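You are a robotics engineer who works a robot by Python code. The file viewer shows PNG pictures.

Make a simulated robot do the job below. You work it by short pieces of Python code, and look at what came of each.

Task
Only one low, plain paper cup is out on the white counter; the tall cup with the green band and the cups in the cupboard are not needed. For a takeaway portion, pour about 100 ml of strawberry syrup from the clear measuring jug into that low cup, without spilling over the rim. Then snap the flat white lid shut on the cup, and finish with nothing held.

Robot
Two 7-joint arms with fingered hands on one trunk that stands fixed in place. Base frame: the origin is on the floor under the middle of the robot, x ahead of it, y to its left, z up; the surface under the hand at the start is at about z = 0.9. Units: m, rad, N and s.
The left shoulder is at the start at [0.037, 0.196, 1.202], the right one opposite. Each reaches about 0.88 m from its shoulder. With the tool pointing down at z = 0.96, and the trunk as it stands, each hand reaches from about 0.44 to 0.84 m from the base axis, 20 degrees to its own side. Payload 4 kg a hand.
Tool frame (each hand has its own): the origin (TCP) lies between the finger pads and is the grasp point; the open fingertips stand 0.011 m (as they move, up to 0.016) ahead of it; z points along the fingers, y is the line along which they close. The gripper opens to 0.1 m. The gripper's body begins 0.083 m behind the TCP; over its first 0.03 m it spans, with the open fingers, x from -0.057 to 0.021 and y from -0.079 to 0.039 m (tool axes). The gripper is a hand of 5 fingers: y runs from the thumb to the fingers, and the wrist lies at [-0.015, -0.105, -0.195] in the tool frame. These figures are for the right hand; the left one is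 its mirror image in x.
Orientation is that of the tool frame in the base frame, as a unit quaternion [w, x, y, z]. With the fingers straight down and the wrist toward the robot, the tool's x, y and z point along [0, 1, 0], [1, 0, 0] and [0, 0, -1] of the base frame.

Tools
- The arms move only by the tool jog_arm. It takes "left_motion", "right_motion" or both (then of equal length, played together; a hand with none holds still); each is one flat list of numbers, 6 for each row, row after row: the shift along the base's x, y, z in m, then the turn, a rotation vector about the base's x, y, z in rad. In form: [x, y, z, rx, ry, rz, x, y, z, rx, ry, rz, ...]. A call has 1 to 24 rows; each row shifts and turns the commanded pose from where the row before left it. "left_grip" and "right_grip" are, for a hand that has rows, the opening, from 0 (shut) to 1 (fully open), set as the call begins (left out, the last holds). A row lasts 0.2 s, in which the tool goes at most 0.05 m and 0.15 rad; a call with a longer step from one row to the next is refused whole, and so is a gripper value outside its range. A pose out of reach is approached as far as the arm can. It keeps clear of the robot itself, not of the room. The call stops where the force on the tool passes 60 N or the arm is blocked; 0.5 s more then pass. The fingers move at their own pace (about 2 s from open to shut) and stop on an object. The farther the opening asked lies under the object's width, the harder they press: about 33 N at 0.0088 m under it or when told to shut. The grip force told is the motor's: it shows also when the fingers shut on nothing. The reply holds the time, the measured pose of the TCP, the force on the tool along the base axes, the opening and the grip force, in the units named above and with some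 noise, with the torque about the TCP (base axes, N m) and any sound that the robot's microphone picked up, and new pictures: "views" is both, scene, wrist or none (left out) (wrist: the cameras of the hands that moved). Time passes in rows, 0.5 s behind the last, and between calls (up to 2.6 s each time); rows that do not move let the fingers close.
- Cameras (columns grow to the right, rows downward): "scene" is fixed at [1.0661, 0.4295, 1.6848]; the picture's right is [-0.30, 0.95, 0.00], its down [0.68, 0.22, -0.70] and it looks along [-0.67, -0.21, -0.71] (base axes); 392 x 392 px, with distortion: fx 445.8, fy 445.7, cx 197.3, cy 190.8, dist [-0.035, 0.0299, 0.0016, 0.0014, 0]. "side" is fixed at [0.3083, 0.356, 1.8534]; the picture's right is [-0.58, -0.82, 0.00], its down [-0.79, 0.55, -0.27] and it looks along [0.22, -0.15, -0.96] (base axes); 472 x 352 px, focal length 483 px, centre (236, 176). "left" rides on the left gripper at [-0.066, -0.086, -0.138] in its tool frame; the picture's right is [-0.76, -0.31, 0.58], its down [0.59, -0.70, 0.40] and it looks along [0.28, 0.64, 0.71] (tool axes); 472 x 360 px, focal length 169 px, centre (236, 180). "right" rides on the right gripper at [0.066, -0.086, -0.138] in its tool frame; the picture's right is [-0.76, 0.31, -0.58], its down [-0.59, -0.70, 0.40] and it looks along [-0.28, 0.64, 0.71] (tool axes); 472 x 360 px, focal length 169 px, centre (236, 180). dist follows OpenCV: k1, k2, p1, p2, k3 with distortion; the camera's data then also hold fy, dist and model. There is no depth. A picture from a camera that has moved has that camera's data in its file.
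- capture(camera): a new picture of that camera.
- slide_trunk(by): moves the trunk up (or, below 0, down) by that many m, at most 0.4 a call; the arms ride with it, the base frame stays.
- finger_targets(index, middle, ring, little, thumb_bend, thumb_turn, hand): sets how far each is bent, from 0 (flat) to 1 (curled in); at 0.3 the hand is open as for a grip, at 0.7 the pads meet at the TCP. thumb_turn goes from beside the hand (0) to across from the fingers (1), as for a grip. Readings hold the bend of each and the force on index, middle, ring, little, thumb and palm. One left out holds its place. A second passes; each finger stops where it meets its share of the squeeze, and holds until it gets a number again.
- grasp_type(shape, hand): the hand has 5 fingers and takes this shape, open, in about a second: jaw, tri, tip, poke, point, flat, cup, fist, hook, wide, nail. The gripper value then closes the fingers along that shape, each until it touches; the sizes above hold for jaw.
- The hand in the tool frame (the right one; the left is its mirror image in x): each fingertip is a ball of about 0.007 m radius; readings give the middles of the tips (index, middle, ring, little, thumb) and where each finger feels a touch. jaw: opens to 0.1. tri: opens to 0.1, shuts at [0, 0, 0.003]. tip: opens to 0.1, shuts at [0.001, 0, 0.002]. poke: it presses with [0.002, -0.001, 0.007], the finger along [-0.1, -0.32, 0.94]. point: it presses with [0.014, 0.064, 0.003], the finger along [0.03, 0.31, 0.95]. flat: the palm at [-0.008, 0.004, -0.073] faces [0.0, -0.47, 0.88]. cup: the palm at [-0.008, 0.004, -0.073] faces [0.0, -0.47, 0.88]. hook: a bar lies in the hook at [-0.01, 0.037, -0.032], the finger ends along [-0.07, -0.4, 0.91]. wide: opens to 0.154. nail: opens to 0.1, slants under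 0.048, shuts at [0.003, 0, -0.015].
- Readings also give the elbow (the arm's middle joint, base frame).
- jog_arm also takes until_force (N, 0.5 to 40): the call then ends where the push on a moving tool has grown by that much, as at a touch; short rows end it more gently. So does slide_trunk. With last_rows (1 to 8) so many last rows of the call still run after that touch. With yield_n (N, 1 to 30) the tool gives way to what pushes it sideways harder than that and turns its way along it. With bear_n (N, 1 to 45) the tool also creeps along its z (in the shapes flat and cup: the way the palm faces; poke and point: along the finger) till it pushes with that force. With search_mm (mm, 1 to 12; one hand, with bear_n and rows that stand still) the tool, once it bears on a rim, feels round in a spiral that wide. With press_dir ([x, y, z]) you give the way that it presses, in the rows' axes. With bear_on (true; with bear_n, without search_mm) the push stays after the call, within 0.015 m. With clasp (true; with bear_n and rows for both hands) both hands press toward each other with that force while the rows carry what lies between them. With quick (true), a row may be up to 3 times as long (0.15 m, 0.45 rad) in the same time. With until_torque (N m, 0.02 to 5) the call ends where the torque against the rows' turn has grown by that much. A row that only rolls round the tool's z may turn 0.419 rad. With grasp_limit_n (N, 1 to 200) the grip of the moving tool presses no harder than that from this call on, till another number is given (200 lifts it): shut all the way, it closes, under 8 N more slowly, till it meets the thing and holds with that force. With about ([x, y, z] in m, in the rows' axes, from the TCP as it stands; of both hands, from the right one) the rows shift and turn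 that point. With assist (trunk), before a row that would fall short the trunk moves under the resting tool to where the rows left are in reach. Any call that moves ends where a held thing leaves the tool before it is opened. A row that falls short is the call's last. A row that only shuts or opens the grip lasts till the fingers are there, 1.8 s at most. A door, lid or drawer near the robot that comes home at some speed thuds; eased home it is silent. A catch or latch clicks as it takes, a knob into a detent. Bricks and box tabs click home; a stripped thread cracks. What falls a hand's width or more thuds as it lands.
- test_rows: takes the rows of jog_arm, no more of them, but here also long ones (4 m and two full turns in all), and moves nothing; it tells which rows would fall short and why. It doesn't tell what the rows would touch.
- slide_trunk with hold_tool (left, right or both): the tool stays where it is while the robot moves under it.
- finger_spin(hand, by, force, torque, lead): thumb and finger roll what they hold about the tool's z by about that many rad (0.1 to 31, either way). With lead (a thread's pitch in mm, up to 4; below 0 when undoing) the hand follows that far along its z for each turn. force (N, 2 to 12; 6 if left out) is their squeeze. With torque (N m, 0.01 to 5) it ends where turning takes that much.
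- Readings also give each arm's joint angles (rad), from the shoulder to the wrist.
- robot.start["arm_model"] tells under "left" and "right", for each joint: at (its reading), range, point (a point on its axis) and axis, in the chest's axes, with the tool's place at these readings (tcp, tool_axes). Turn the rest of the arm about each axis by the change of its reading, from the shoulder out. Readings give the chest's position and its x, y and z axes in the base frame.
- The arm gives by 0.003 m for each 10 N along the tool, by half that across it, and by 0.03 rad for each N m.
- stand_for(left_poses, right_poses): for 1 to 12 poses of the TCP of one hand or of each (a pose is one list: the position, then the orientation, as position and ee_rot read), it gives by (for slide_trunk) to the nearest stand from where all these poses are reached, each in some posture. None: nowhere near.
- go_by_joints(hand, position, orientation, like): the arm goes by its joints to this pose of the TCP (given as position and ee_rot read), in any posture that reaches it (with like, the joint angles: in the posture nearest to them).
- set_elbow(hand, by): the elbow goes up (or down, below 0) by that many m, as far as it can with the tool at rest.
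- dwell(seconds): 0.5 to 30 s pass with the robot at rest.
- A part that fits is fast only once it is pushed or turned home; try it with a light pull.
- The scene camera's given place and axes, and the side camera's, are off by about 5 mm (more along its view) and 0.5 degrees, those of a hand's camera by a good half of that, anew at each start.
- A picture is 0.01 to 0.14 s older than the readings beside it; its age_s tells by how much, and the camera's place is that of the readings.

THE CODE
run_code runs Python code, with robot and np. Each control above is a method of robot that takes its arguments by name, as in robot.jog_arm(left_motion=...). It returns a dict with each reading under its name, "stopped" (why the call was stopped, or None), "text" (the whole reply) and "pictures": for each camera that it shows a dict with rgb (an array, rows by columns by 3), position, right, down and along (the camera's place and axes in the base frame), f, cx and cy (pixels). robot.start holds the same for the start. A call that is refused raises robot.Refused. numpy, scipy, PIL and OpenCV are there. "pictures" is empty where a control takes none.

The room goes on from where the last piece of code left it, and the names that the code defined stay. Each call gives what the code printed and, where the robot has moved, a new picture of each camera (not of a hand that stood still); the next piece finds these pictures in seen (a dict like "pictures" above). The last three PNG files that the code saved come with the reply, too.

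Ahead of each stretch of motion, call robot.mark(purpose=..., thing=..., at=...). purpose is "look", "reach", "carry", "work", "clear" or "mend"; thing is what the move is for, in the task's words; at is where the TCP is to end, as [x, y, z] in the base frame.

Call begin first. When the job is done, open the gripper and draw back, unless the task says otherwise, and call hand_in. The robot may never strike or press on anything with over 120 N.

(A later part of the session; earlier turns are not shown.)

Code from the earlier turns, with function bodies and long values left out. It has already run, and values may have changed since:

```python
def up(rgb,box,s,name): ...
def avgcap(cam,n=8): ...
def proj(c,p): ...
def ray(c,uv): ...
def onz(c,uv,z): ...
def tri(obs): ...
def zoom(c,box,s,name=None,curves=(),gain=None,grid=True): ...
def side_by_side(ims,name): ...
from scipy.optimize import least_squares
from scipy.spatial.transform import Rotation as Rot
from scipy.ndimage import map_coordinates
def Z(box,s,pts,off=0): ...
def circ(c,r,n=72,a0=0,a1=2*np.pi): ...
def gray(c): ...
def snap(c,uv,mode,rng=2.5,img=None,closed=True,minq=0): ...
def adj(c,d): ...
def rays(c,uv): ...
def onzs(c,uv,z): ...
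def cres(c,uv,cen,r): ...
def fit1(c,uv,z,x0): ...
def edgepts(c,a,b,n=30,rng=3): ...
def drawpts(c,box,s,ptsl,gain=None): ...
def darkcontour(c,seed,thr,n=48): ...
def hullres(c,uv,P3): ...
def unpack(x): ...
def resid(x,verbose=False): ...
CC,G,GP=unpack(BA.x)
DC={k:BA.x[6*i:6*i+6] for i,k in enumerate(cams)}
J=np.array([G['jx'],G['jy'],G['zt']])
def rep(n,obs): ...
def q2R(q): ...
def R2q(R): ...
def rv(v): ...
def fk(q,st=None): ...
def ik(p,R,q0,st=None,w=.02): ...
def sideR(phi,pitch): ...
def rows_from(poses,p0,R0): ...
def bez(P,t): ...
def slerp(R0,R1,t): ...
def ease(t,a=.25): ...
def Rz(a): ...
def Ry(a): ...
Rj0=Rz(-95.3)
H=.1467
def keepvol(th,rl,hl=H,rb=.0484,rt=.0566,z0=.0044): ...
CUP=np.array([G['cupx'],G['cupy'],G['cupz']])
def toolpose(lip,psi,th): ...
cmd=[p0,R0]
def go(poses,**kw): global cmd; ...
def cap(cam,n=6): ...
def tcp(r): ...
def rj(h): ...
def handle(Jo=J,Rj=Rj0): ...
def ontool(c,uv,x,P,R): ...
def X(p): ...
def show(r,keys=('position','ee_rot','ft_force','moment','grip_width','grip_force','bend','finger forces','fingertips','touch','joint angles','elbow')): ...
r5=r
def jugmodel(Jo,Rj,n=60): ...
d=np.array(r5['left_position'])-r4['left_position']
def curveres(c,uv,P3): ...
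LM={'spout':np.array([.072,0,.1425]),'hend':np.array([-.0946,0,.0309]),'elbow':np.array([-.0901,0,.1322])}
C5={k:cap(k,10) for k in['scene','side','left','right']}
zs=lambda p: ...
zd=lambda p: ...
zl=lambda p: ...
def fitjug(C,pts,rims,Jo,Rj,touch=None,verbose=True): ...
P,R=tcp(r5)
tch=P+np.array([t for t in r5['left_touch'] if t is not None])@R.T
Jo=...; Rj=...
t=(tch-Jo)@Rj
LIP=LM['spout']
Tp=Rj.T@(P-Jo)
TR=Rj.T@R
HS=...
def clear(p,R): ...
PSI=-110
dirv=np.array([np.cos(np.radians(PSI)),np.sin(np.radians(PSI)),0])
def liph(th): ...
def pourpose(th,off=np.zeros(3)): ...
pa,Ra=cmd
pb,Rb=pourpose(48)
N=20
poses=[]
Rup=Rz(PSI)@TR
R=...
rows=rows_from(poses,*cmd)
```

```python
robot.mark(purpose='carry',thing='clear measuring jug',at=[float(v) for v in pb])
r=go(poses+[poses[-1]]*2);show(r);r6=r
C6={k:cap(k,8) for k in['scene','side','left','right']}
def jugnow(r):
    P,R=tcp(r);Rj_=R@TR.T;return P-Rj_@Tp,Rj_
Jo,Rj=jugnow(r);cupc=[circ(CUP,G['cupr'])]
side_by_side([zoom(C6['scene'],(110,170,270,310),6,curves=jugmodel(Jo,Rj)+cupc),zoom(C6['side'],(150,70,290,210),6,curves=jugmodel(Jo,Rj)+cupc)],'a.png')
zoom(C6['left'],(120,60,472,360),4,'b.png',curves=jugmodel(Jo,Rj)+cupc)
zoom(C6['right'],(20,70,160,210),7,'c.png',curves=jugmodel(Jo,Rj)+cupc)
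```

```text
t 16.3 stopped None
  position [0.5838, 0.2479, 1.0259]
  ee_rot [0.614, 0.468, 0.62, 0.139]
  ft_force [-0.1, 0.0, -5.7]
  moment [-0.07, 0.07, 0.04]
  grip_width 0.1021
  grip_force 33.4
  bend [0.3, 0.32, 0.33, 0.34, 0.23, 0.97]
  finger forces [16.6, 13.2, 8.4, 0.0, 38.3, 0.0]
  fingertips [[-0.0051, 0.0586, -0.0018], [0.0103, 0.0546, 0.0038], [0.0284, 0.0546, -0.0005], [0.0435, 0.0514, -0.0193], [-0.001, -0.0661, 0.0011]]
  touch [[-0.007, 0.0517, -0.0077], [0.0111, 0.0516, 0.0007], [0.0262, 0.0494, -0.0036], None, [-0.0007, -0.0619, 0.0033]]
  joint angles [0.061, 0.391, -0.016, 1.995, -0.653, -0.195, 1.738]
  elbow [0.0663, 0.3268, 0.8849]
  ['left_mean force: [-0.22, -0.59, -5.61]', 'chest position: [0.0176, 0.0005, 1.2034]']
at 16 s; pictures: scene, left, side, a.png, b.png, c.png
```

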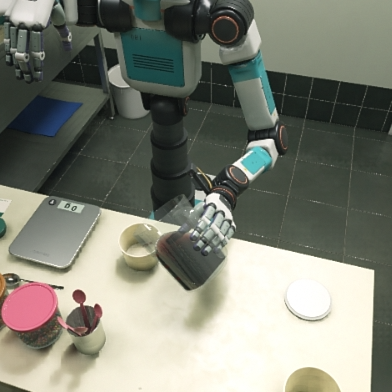

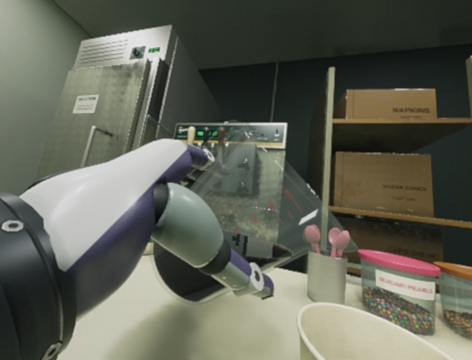

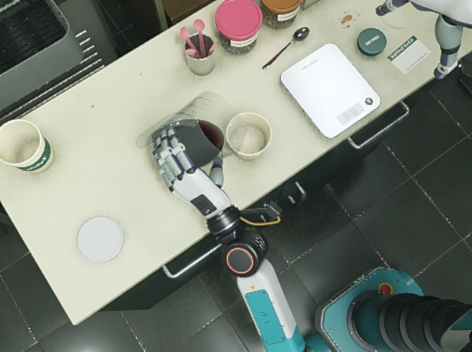

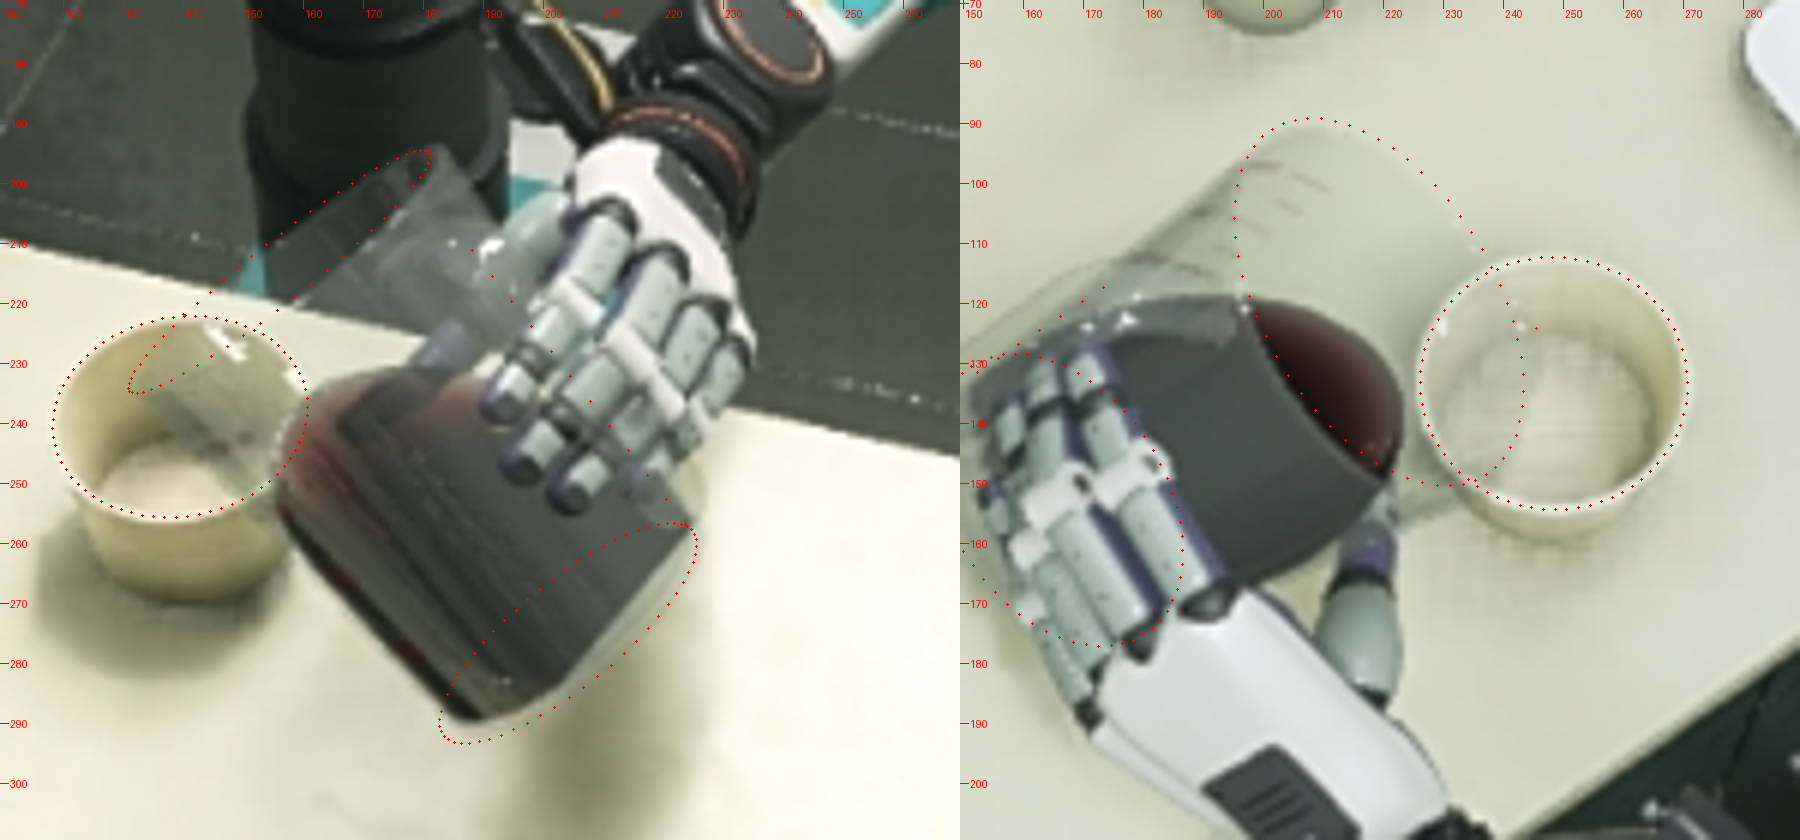

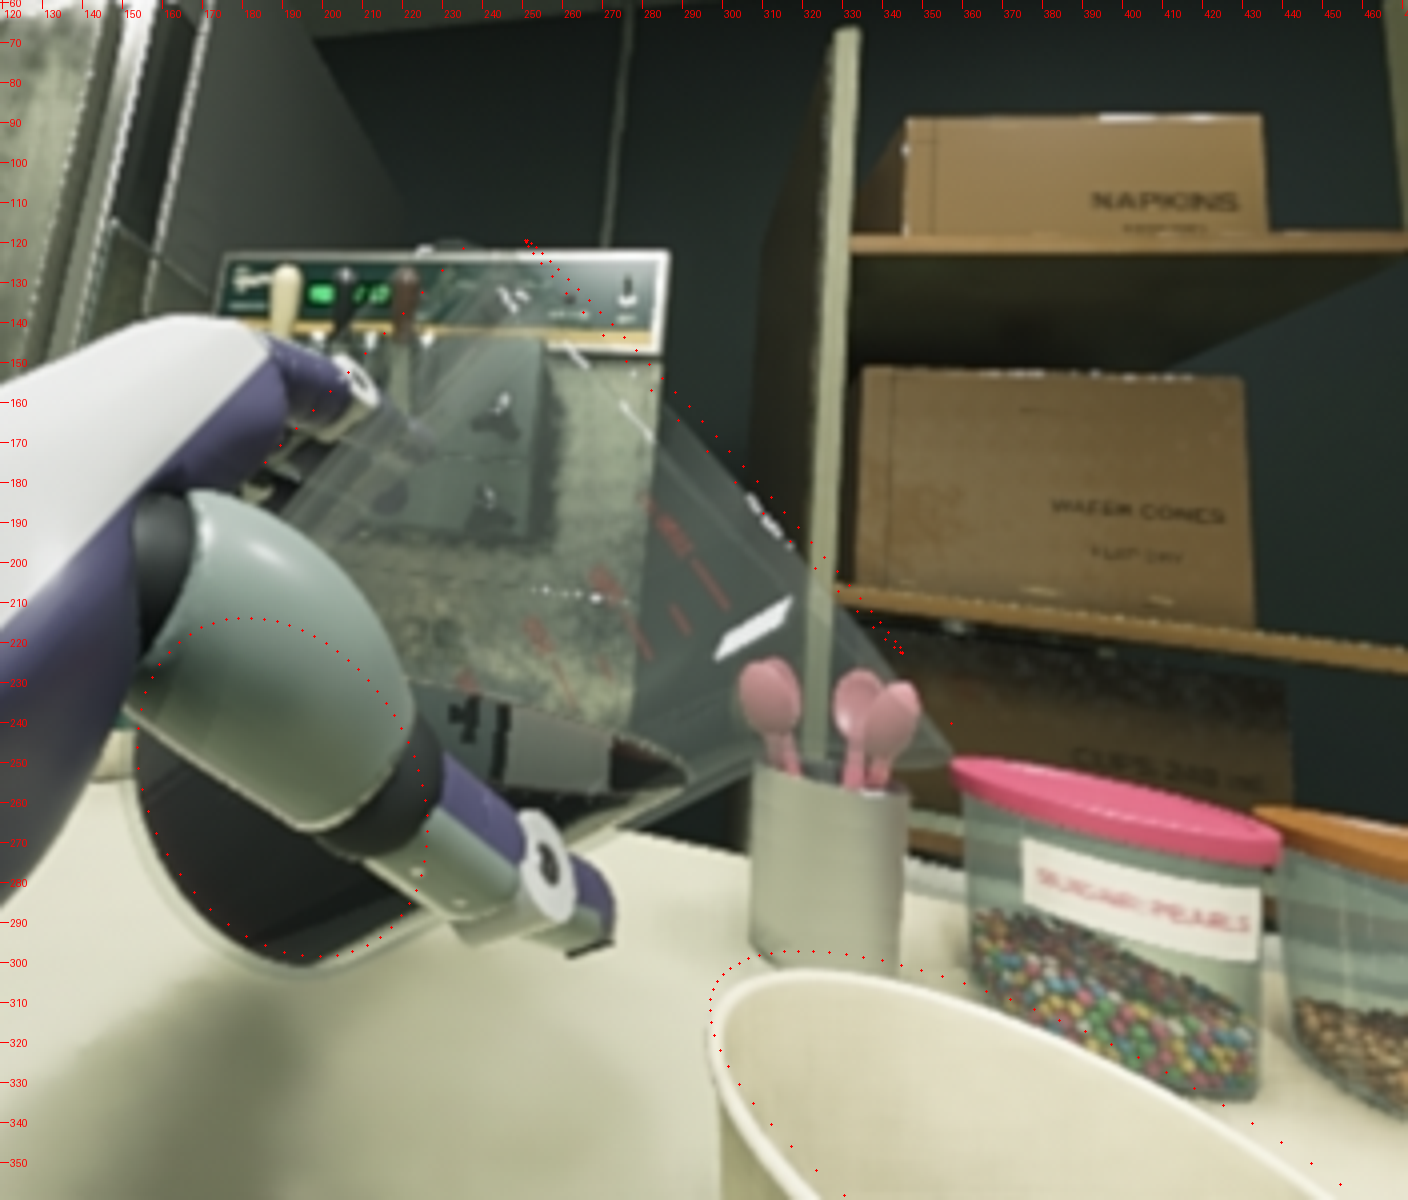

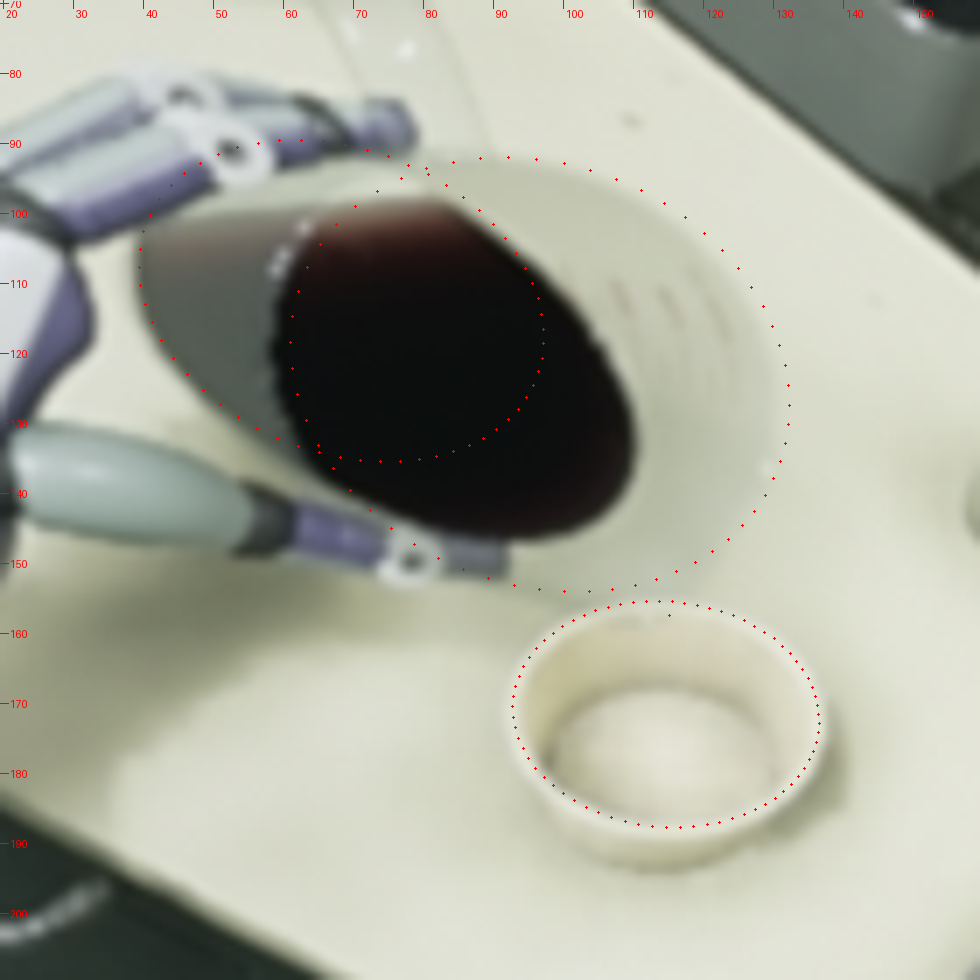

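```python
TH=48
def tilt(to,n,hold=0,**kw):
    global TH
    poses=[pourpose(TH+(to-TH)*ease(i/n,.3)) for i in range(1,n+1)]
    poses+=[poses[-1]]*hold
    TH=to;return go(poses,**kw)
def look(n=3):
    C={k:cap(k,n) for k in['scene','side','left','right']}
    side_by_side([zoom(C['scene'],(110,200,200,280),7),zoom(C['side'],(195,95,285,175),7),zoom(C['right'],(65,115,145,200),7)],'a.png')
    zoom(C['left'],(200,180,472,360),5,'b.png')
    return C
robot.mark(purpose='work',thing='pour strawberry syrup into the low cup',at=[float(v) for v in pourpose(68)[0]])
r=tilt(57,6,2);show(r,('position','ft_force','moment','finger forces'));C7=look()
```

```text
t 18.1 stopped None
  position [0.5837, 0.246, 1.028]
  ft_force [-0.5, 0.8, -5.6]
  moment [-0.07, 0.0, -0.01]
  finger forces [24.2, 13.4, 3.9, 0.0, 39.4, 0.1]
  ['left_mean force: [-0.08, 0.11, -5.82]', 'chest position: [0.0176, 0.0006, 1.2034]']
at 18 s; pictures: scene, left, side, a.png, b.png
```

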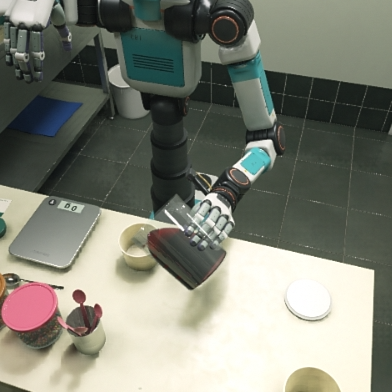

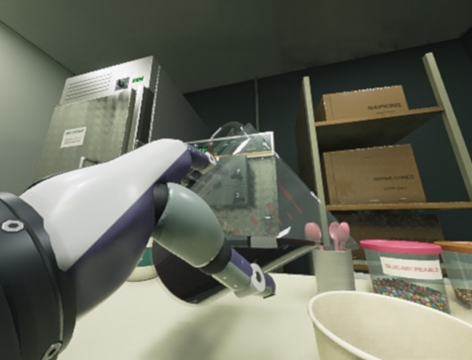

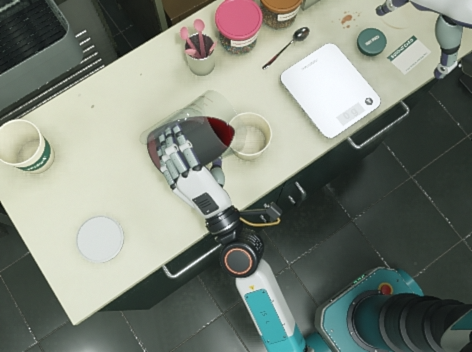

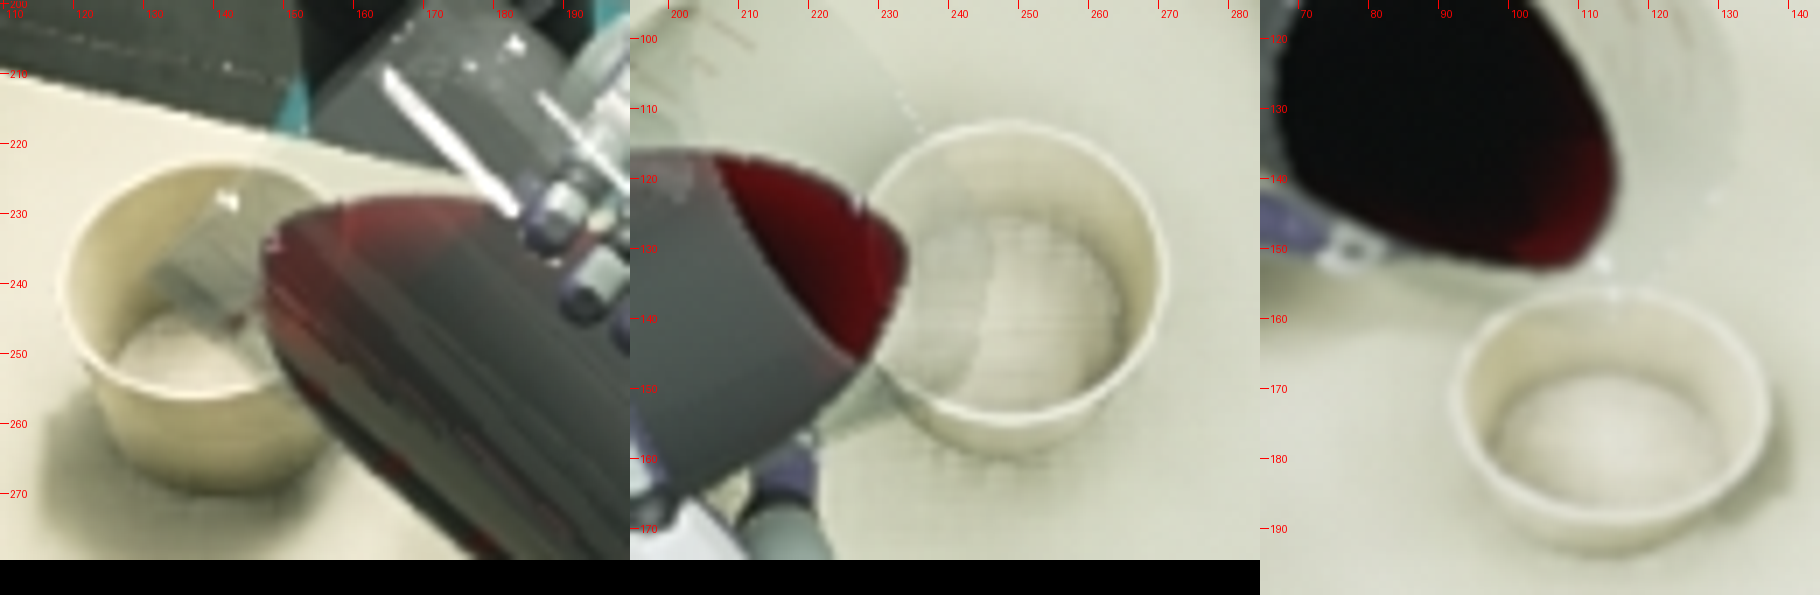

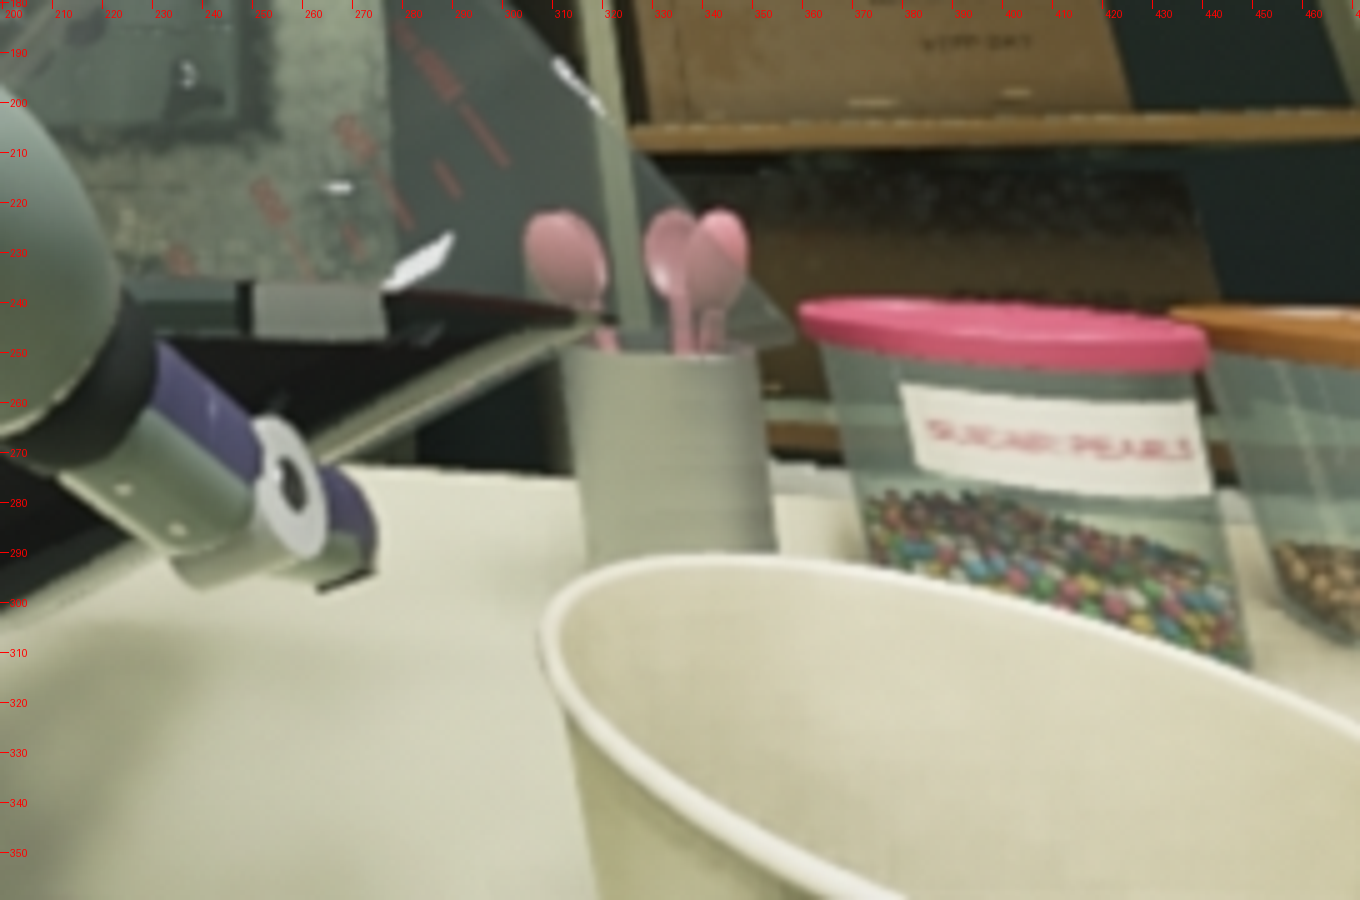

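```python
r=tilt(61,5,2);show(r,('position','ft_force','moment','finger forces'));C8=look(2)
```

```text
t 19.6 stopped None
  position [0.5827, 0.2443, 1.0287]
  ft_force [-0.1, 0.0, -4.1]
  moment [-0.04, 0.07, -0.02]
  finger forces [23.3, 12.8, 3.3, 0.0, 40.5, 0.0]
  ['left_mean force: [-0.2, -0.14, -5.51]', 'chest position: [0.0176, 0.0006, 1.2034]']
at 24 s; pictures: scene, left, side, a.png, b.png
```

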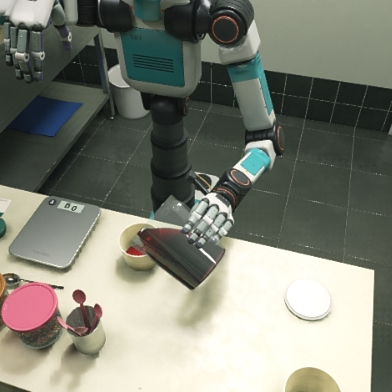

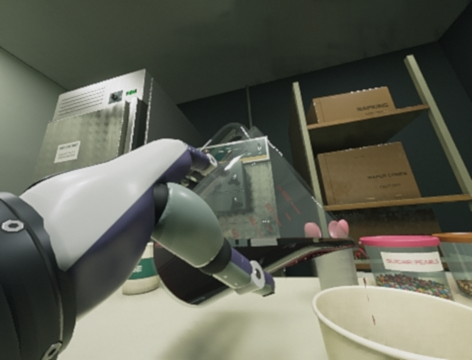

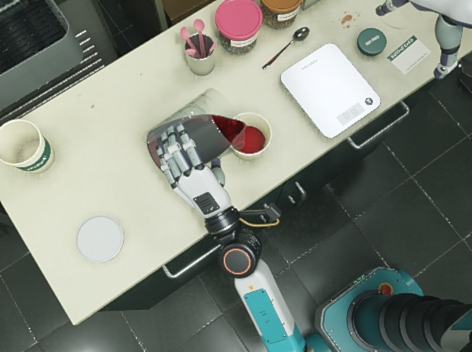

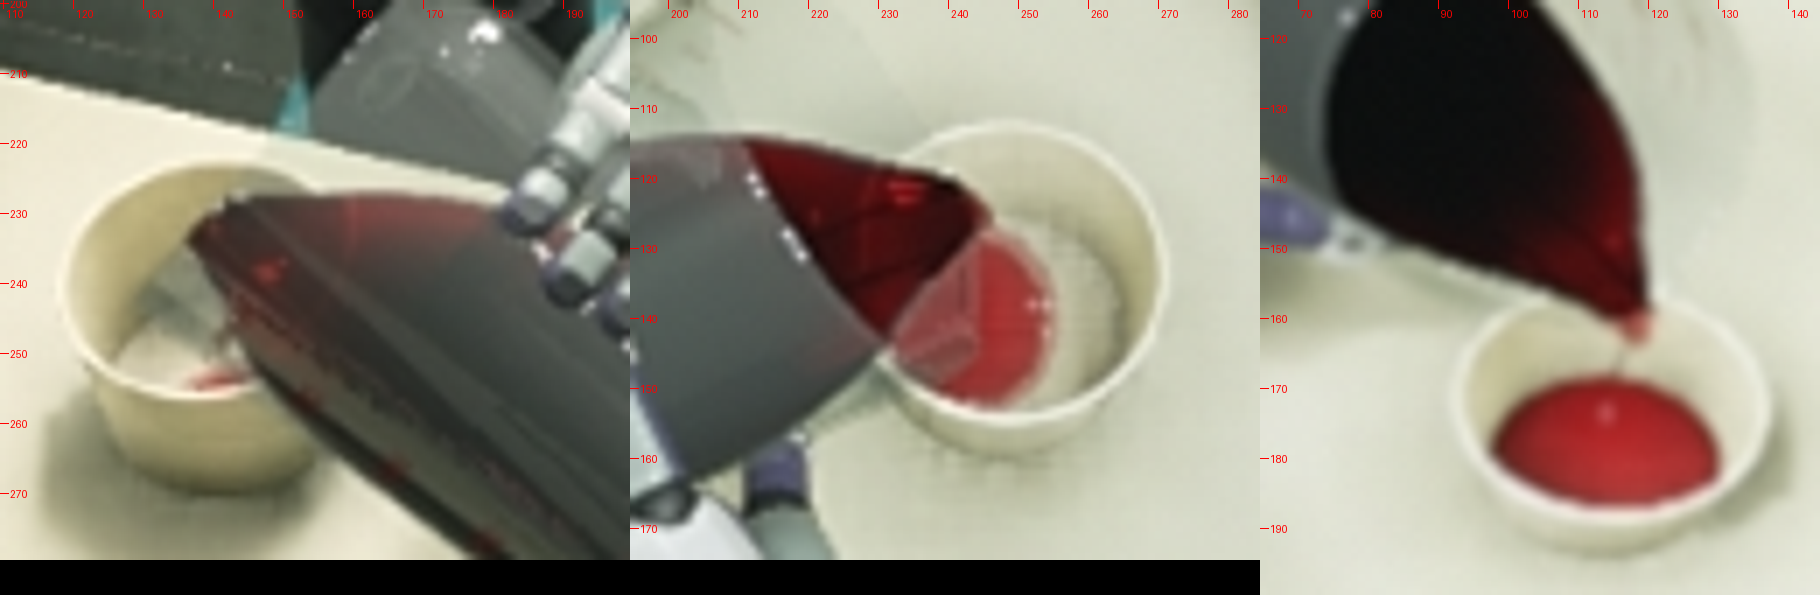

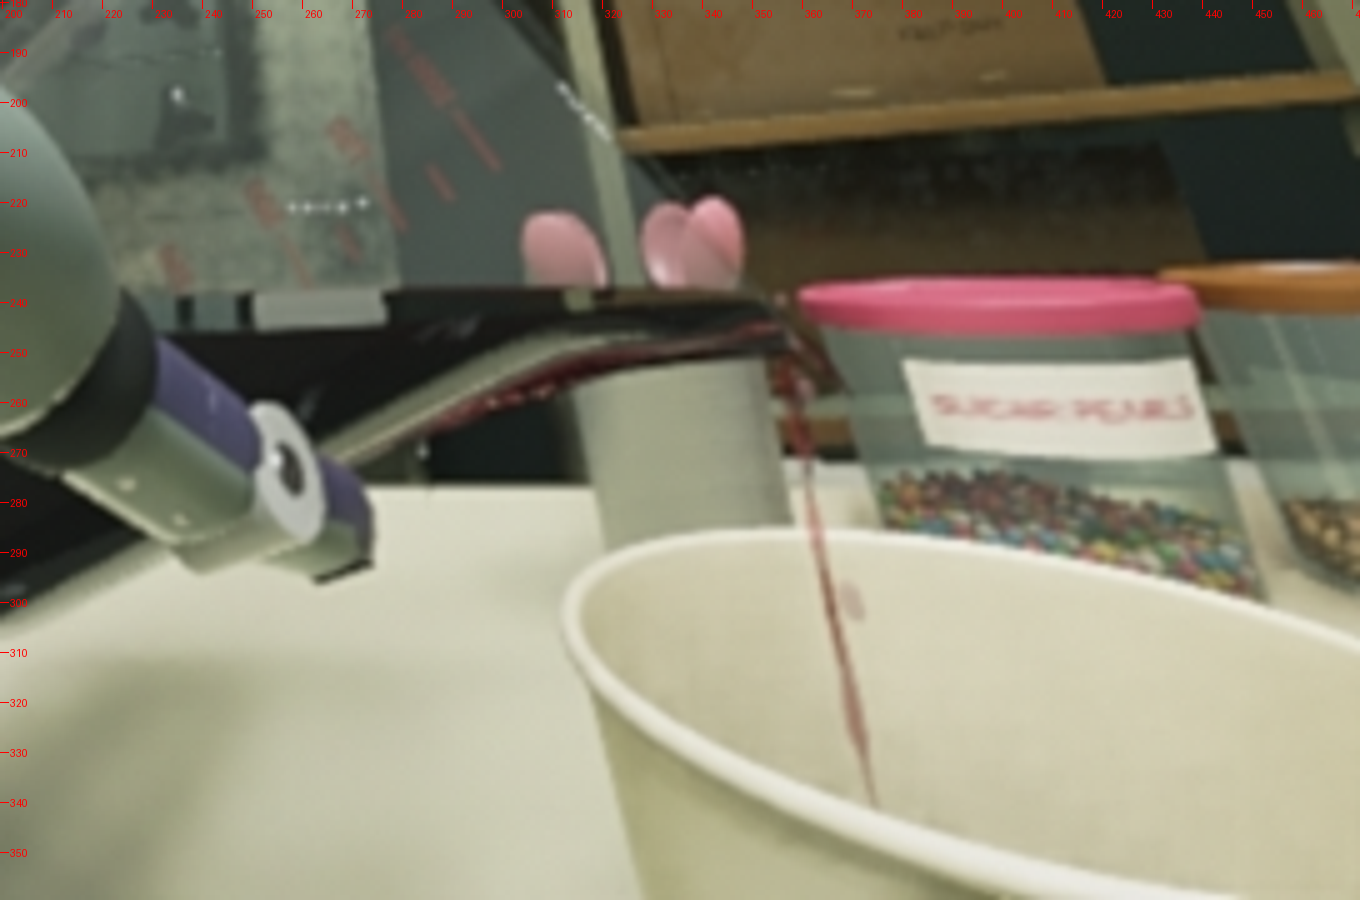

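```python
def prep(c,cam):
    c=dict(c)
    if cam!='scene': c['cx']-=.5;c['cy']-=.5
    if cam in('scene','side','right'): c=adj(c,DC[cam])
    return c
SN={k:prep(v,k) for k,v in seen.items()}
zoom(SN['left'],(200,200,420,360),7,'b.png',gain=(0,200))
ZB=G['zt']+.005
def rin(z): return .0358+(.0424-.0358)*(z-ZB)/(CUP[2]-ZB)
def vol(z): a,b=rin(ZB),rin(z);return np.pi*(z-ZB)*(a*a+a*b+b*b)/3*1e6
from scipy.ndimage import spline_filter
def level(c,angs,full=False):
    g=np.asarray(c['rgb'])[:,:,1].astype(float)
    zs=np.arange(ZB-.006,CUP[2]-.004,.0002);out=[]
    for a in np.radians(angs):
        P3=np.stack([CUP[0]+rin(zs)*np.cos(a),CUP[1]+rin(zs)*np.sin(a),zs],1);uv=proj(c,P3)
        v=map_coordinates(g,[uv[:,1],uv[:,0]],order=1)
        lo_=v[:10].mean()
        if lo_>110: out.append(np.nan);continue
        hi_=np.percentile(v,85);i=np.argmax(v>(lo_+hi_)/2);out.append(zs[i])
    return np.array(out) if full else np.nanmedian(out)
for k,c,angs in[('side',SN['side'],np.arange(-110,-30,10)),('right',C8['right'],np.arange(-20,90,10)),('scene',SN['scene'],np.arange(190,260,10))]:
    print(k,(level(c,angs,True)-G['zt']).round(4))
print([(round(z-G['zt'],3),round(vol(z))) for z in np.arange(ZB,ZB+.035,.004)])
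side_by_side([zoom(SN['scene'],(110,200,230,300),6),zoom(SN['side'],(145,85,285,185),6)],'a.png')
```

```text
side [0.0102 0.0096 0.0104 0.009  0.0092 0.0092 0.0096 0.0086]
right [0.0066 0.007  0.0072 0.0066 0.0058 0.005  0.0066 0.006  0.0062 0.0068
 0.007 ]
scene [0.043  0.0362    nan    nan 0.0158 0.021  0.0092]
[(np.float64(0.005), 0), (np.float64(0.009), 16), (np.float64(0.013), 33), (np.float64(0.017), 50), (np.float64(0.021), 68), (np.float64(0.025), 86), (np.float64(0.029), 104), (np.float64(0.033), 123), (np.float64(0.037), 143)]
at 24 s; pictures: b.png, a.png
```

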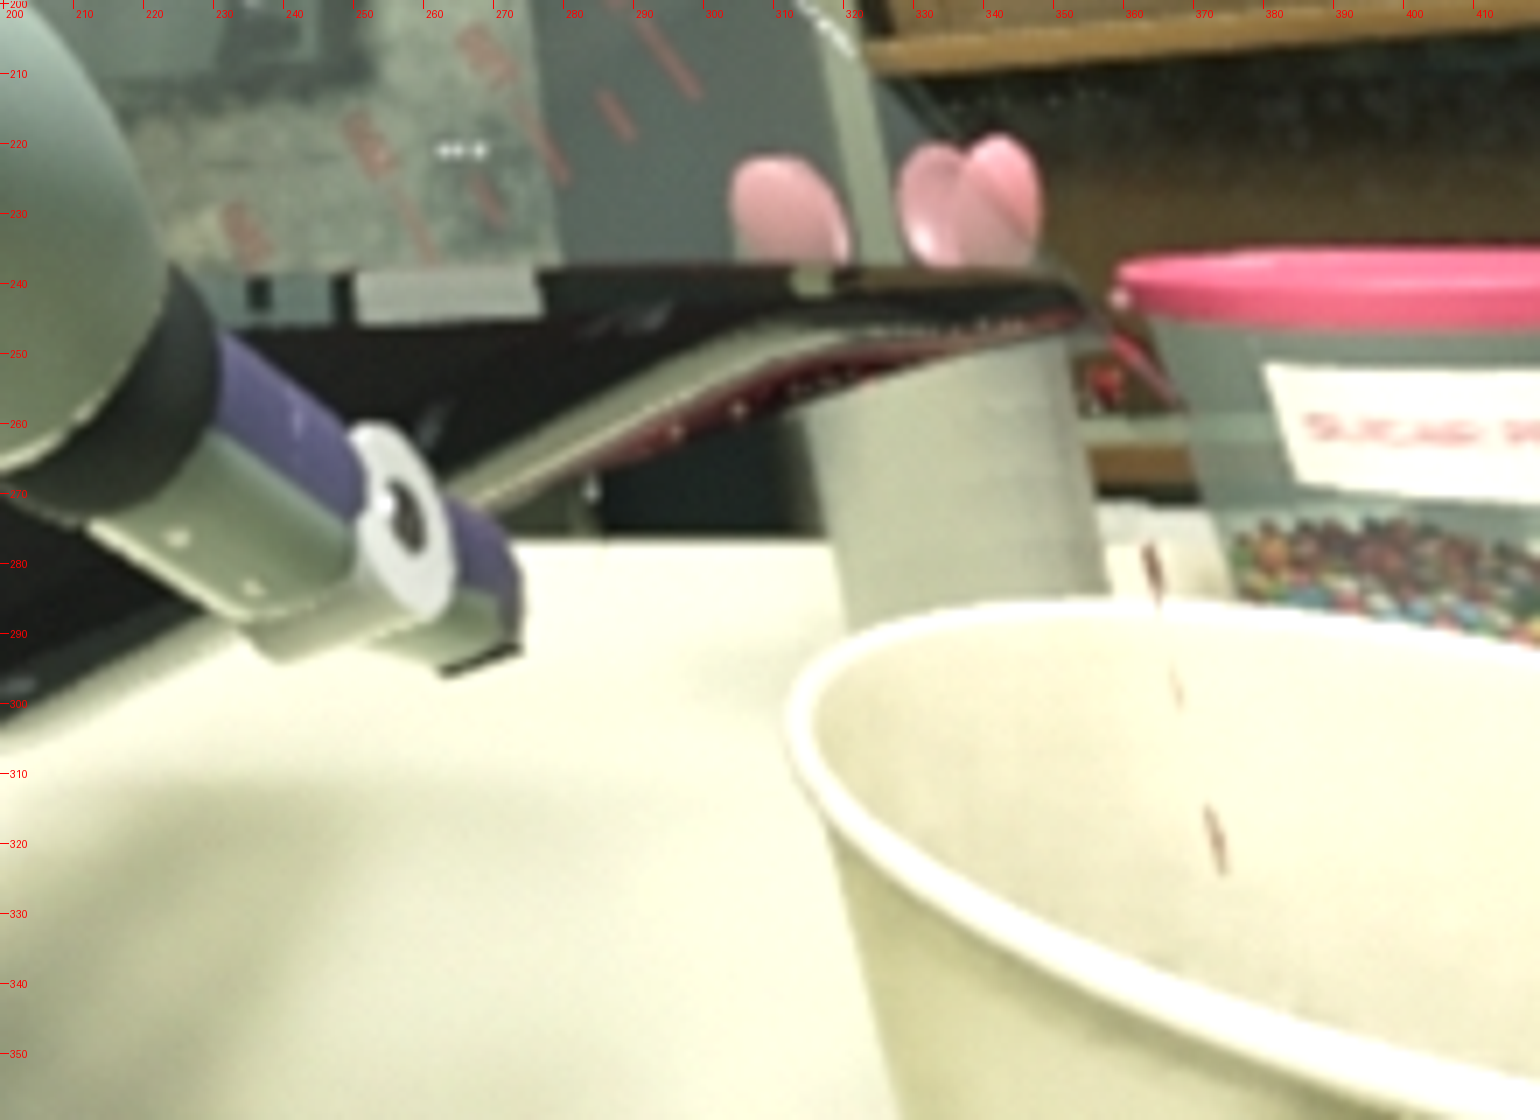

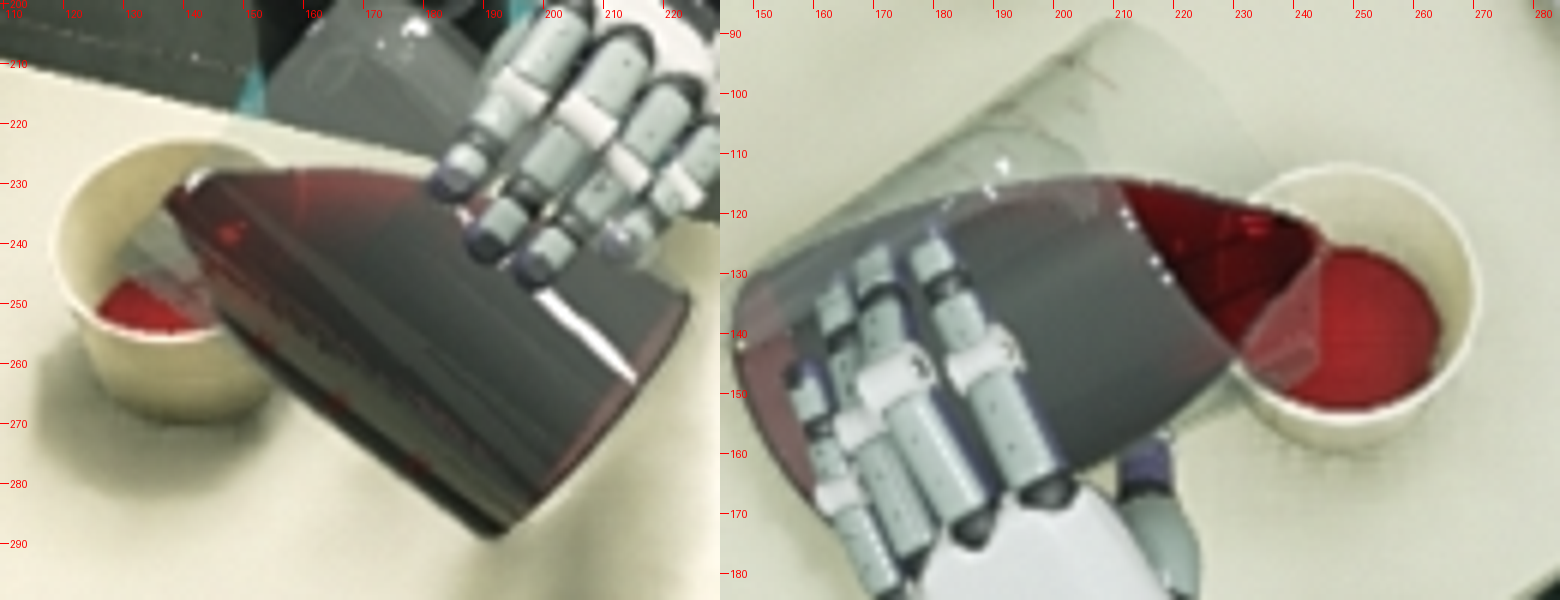

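```python
def lin(c,ch=1): return (np.asarray(c['rgb'])[:,:,ch].astype(float)/255)**2.2*255
def rimfit(c,a0=0,a1=360):
    pts=snap(c,proj(c,circ(CUP,G['cupr'],40,np.radians(a0),np.radians(a1))),'ridge',1.8,minq=3)
    s=least_squares(lambda x:cres(c,pts,np.r_[x,CUP[2]],G['cupr']),CUP[:2],loss='soft_l1',f_scale=.2);return s.x
def surf_fit(c,a0,a1,z,cen=None,free=True,useLin=False):
    cen=CUP[:2] if cen is None else cen;r_=rin(z)
    img=lin(c) if useLin else np.asarray(c['rgb'])[:,:,1].astype(float)
    for it in range(2):
        pts=snap(c,proj(c,circ(np.r_[cen,z],r_,24,np.radians(a0),np.radians(a1))),'up',1.8,img=img,minq=15)
        if free:
            s=least_squares(lambda x:cres(c,pts,np.r_[cen,x[0]],x[1]),[z,r_],loss='soft_l1',f_scale=.2);z,r_=s.x
        else:
            s=least_squares(lambda x:cres(c,pts,np.r_[cen,x[0]],rin(x[0])),[z],loss='soft_l1',f_scale=.2);z=s.x[0];r_=rin(z)
    return z,r_,len(pts),s.fun.std()
for k,c,a0,a1 in[('side',SN['side'],-150,-35),('right',C8['right'],-50,125)]:
    cen=rimfit(c);print(k,cen-CUP[:2])
    for fr in(True,False):
        for ul in(False,True):
            z,r_,n,e=surf_fit(c,a0,a1,ZB+.002,cen,fr,ul);print('  ',fr,ul,round(z-G['zt'],4),round(r_,4),n,round(e,2))
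# inner wall top edge (inside of the bead) for the taper
side_by_side([zoom(C8['right'],(88,150,142,198),14,curves=[circ(np.r_[CUP[:2],ZB+.0015],rin(ZB+.0015)),circ(CUP,.0424)]),zoom(SN['side'],(220,106,278,164),12,curves=[circ(np.r_[CUP[:2],ZB+.0015],rin(ZB+.0015)),circ(CUP,.0424)])],'a.png')
```

```text
side [ 7.98048190e-05 -1.22507378e-04]
   True False 0.0106 0.0352 23 0.36
   True True 0.009 0.0363 23 0.48
   False False 0.0076 0.0361 24 0.52
   False True 0.0091 0.0363 23 0.48
right [-0.00121403 -0.00079393]
   True False 0.0062 0.0359 24 0.1
   True True 0.0074 0.0368 24 0.09
   False False 0.006 0.0359 24 0.1
   False True 0.0089 0.0363 24 0.12
at 24 s; pictures: a.png
```

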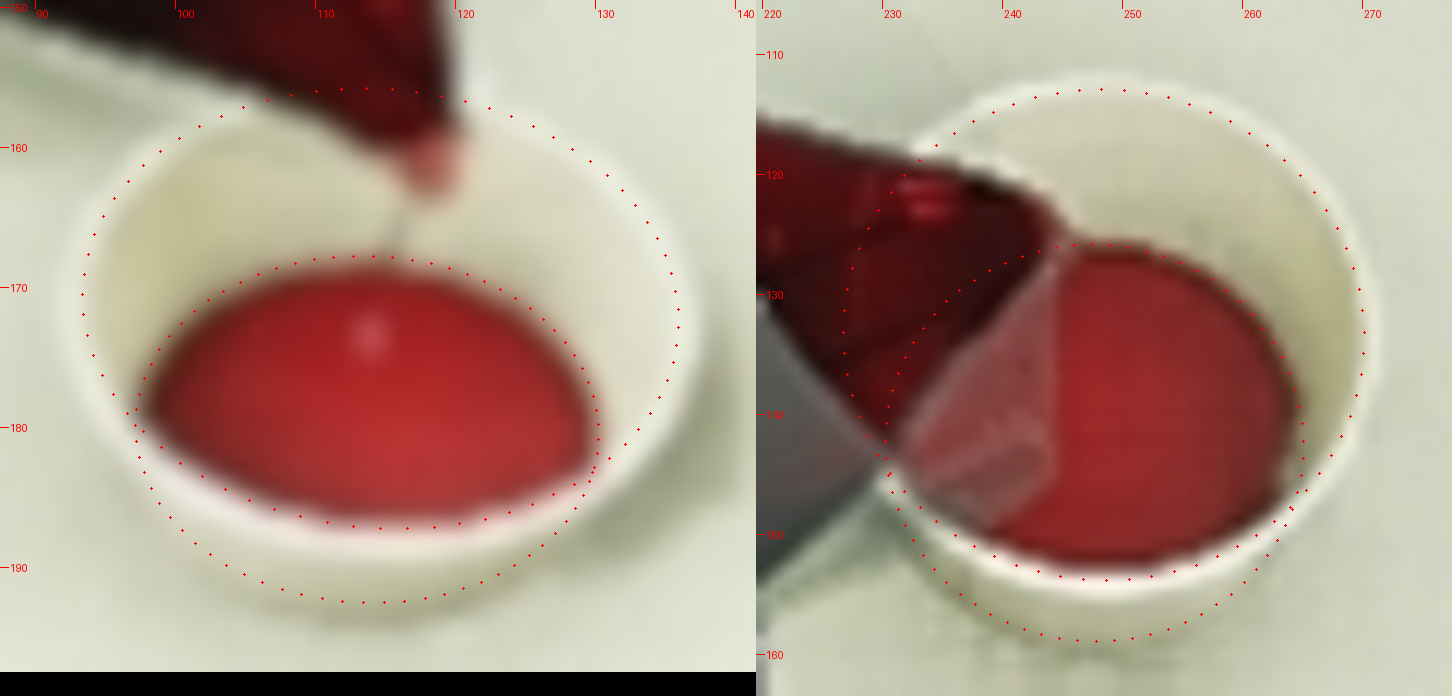

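```python
CR=dict(C8['right']);CR['position']=CR['position']+np.array([.00121,.00079,0])
ANG=np.r_[np.arange(-30,26,6),np.arange(60,115,6)]
def level(c,angs,full=False):
    g=np.asarray(c['rgb'])[:,:,1].astype(float)
    zs=np.arange(ZB-.012,CUP[2]-.002,.0002);out=[]
    for a in np.radians(angs):
        P3=np.stack([CUP[0]+rin(zs)*np.cos(a),CUP[1]+rin(zs)*np.sin(a),zs],1);uv=proj(c,P3)
        v=map_coordinates(g,[uv[:,1],uv[:,0]],order=1)
        lo_=v[:10].mean();hi_=np.percentile(v,92)
        if lo_>110 or hi_-lo_<60: out.append(np.nan);continue
        i=np.argmax(v>(lo_+hi_)/2);out.append(zs[i])
    return np.array(out) if full else np.nanmedian(out)
print('check',vol(level(CR,ANG)),(level(CR,ANG,True)-G['zt']).round(4))
assert 0<vol(level(CR,ANG))<15
import re
def gauge():
    r=robot.capture(camera='right');c=dict(CR);c['rgb']=r['pictures']['right']['rgb']
    return vol(level(c,ANG)),c
log=[];frames=[]
def back():
    global TH
    a=TH;ths=[a-3.5,a-9,a-14,a-17.5,48,48,48,48]
    TH=48;return go([pourpose(t) for t in ths])
try:
    r=tilt(66,6);dt=.55;prev=None;rate=None
    for it in range(30):
        V,c=gauge();frames.append(c)
        if not np.isfinite(V): log.append(('nan',));break
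        if prev is not None:
            nr=max(0,(V-prev)/dt);rate=nr if rate is None else .6*nr+.4*rate
        prev=V;log.append((it,TH,round(V,1),None if rate is None else round(rate,1)))
        if V+(rate or 0)*1.1>=99: break
        if rate is not None and rate<6 and V<88 and TH<71:
            r=tilt(TH+float(np.clip((100-V)/25,.6,2)),2);prev=None;rate=None
finally:
    r=back()
print(log);show(r,('position','ft_force','moment','finger forces'))
C9=look(4)
side_by_side([zoom(c,(85,140,145,200),4,grid=False) for c in frames[::max(1,len(frames)//7)]],'c.png')
c=dict(CR);c['rgb']=C9['right']['rgb'];print(vol(level(c,ANG)),(level(c,ANG,True)-G['zt']).round(4))
```

```text
check 9.73975939854807 [0.0072 0.007  0.007  0.0072 0.0076 0.008  0.0072 0.0072 0.0074 0.0064
 0.0072 0.0078 0.0076 0.0076 0.008  0.0076 0.0078 0.0072 0.0074 0.0098]
[(0, 66, np.float64(36.5), None), (1, 66, np.float64(46.3), np.float64(18.0)), (2, 66, np.float64(46.3), np.float64(7.2)), (3, 66, np.float64(45.9), np.float64(2.9)), (4, 68.0, np.float64(77.8), None), (5, 68.0, np.float64(86.9), np.float64(16.5))]
t 34.0 stopped None
  position [0.5845, 0.2493, 1.0265]
  ft_force [0.7, 0.0, -4.0]
  moment [-0.03, 0.03, 0.0]
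  finger forces [24.3, 13.1, 3.8, 0.0, 40.3, 0.0]
  ['left_mean force: [0.27, -0.17, -3.64]', 'chest position: [0.0181, -0.0005, 1.2016]']
96.9937890581526 [0.0274 0.028  0.0278 0.0276 0.0272 0.0264 0.0264 0.0264 0.0274 0.028
 0.028  0.0256 0.0262 0.0272 0.0276 0.0274 0.0274 0.0274 0.0266 0.0266]
at 34 s; pictures: scene, left, side, a.png, b.png, c.png
```

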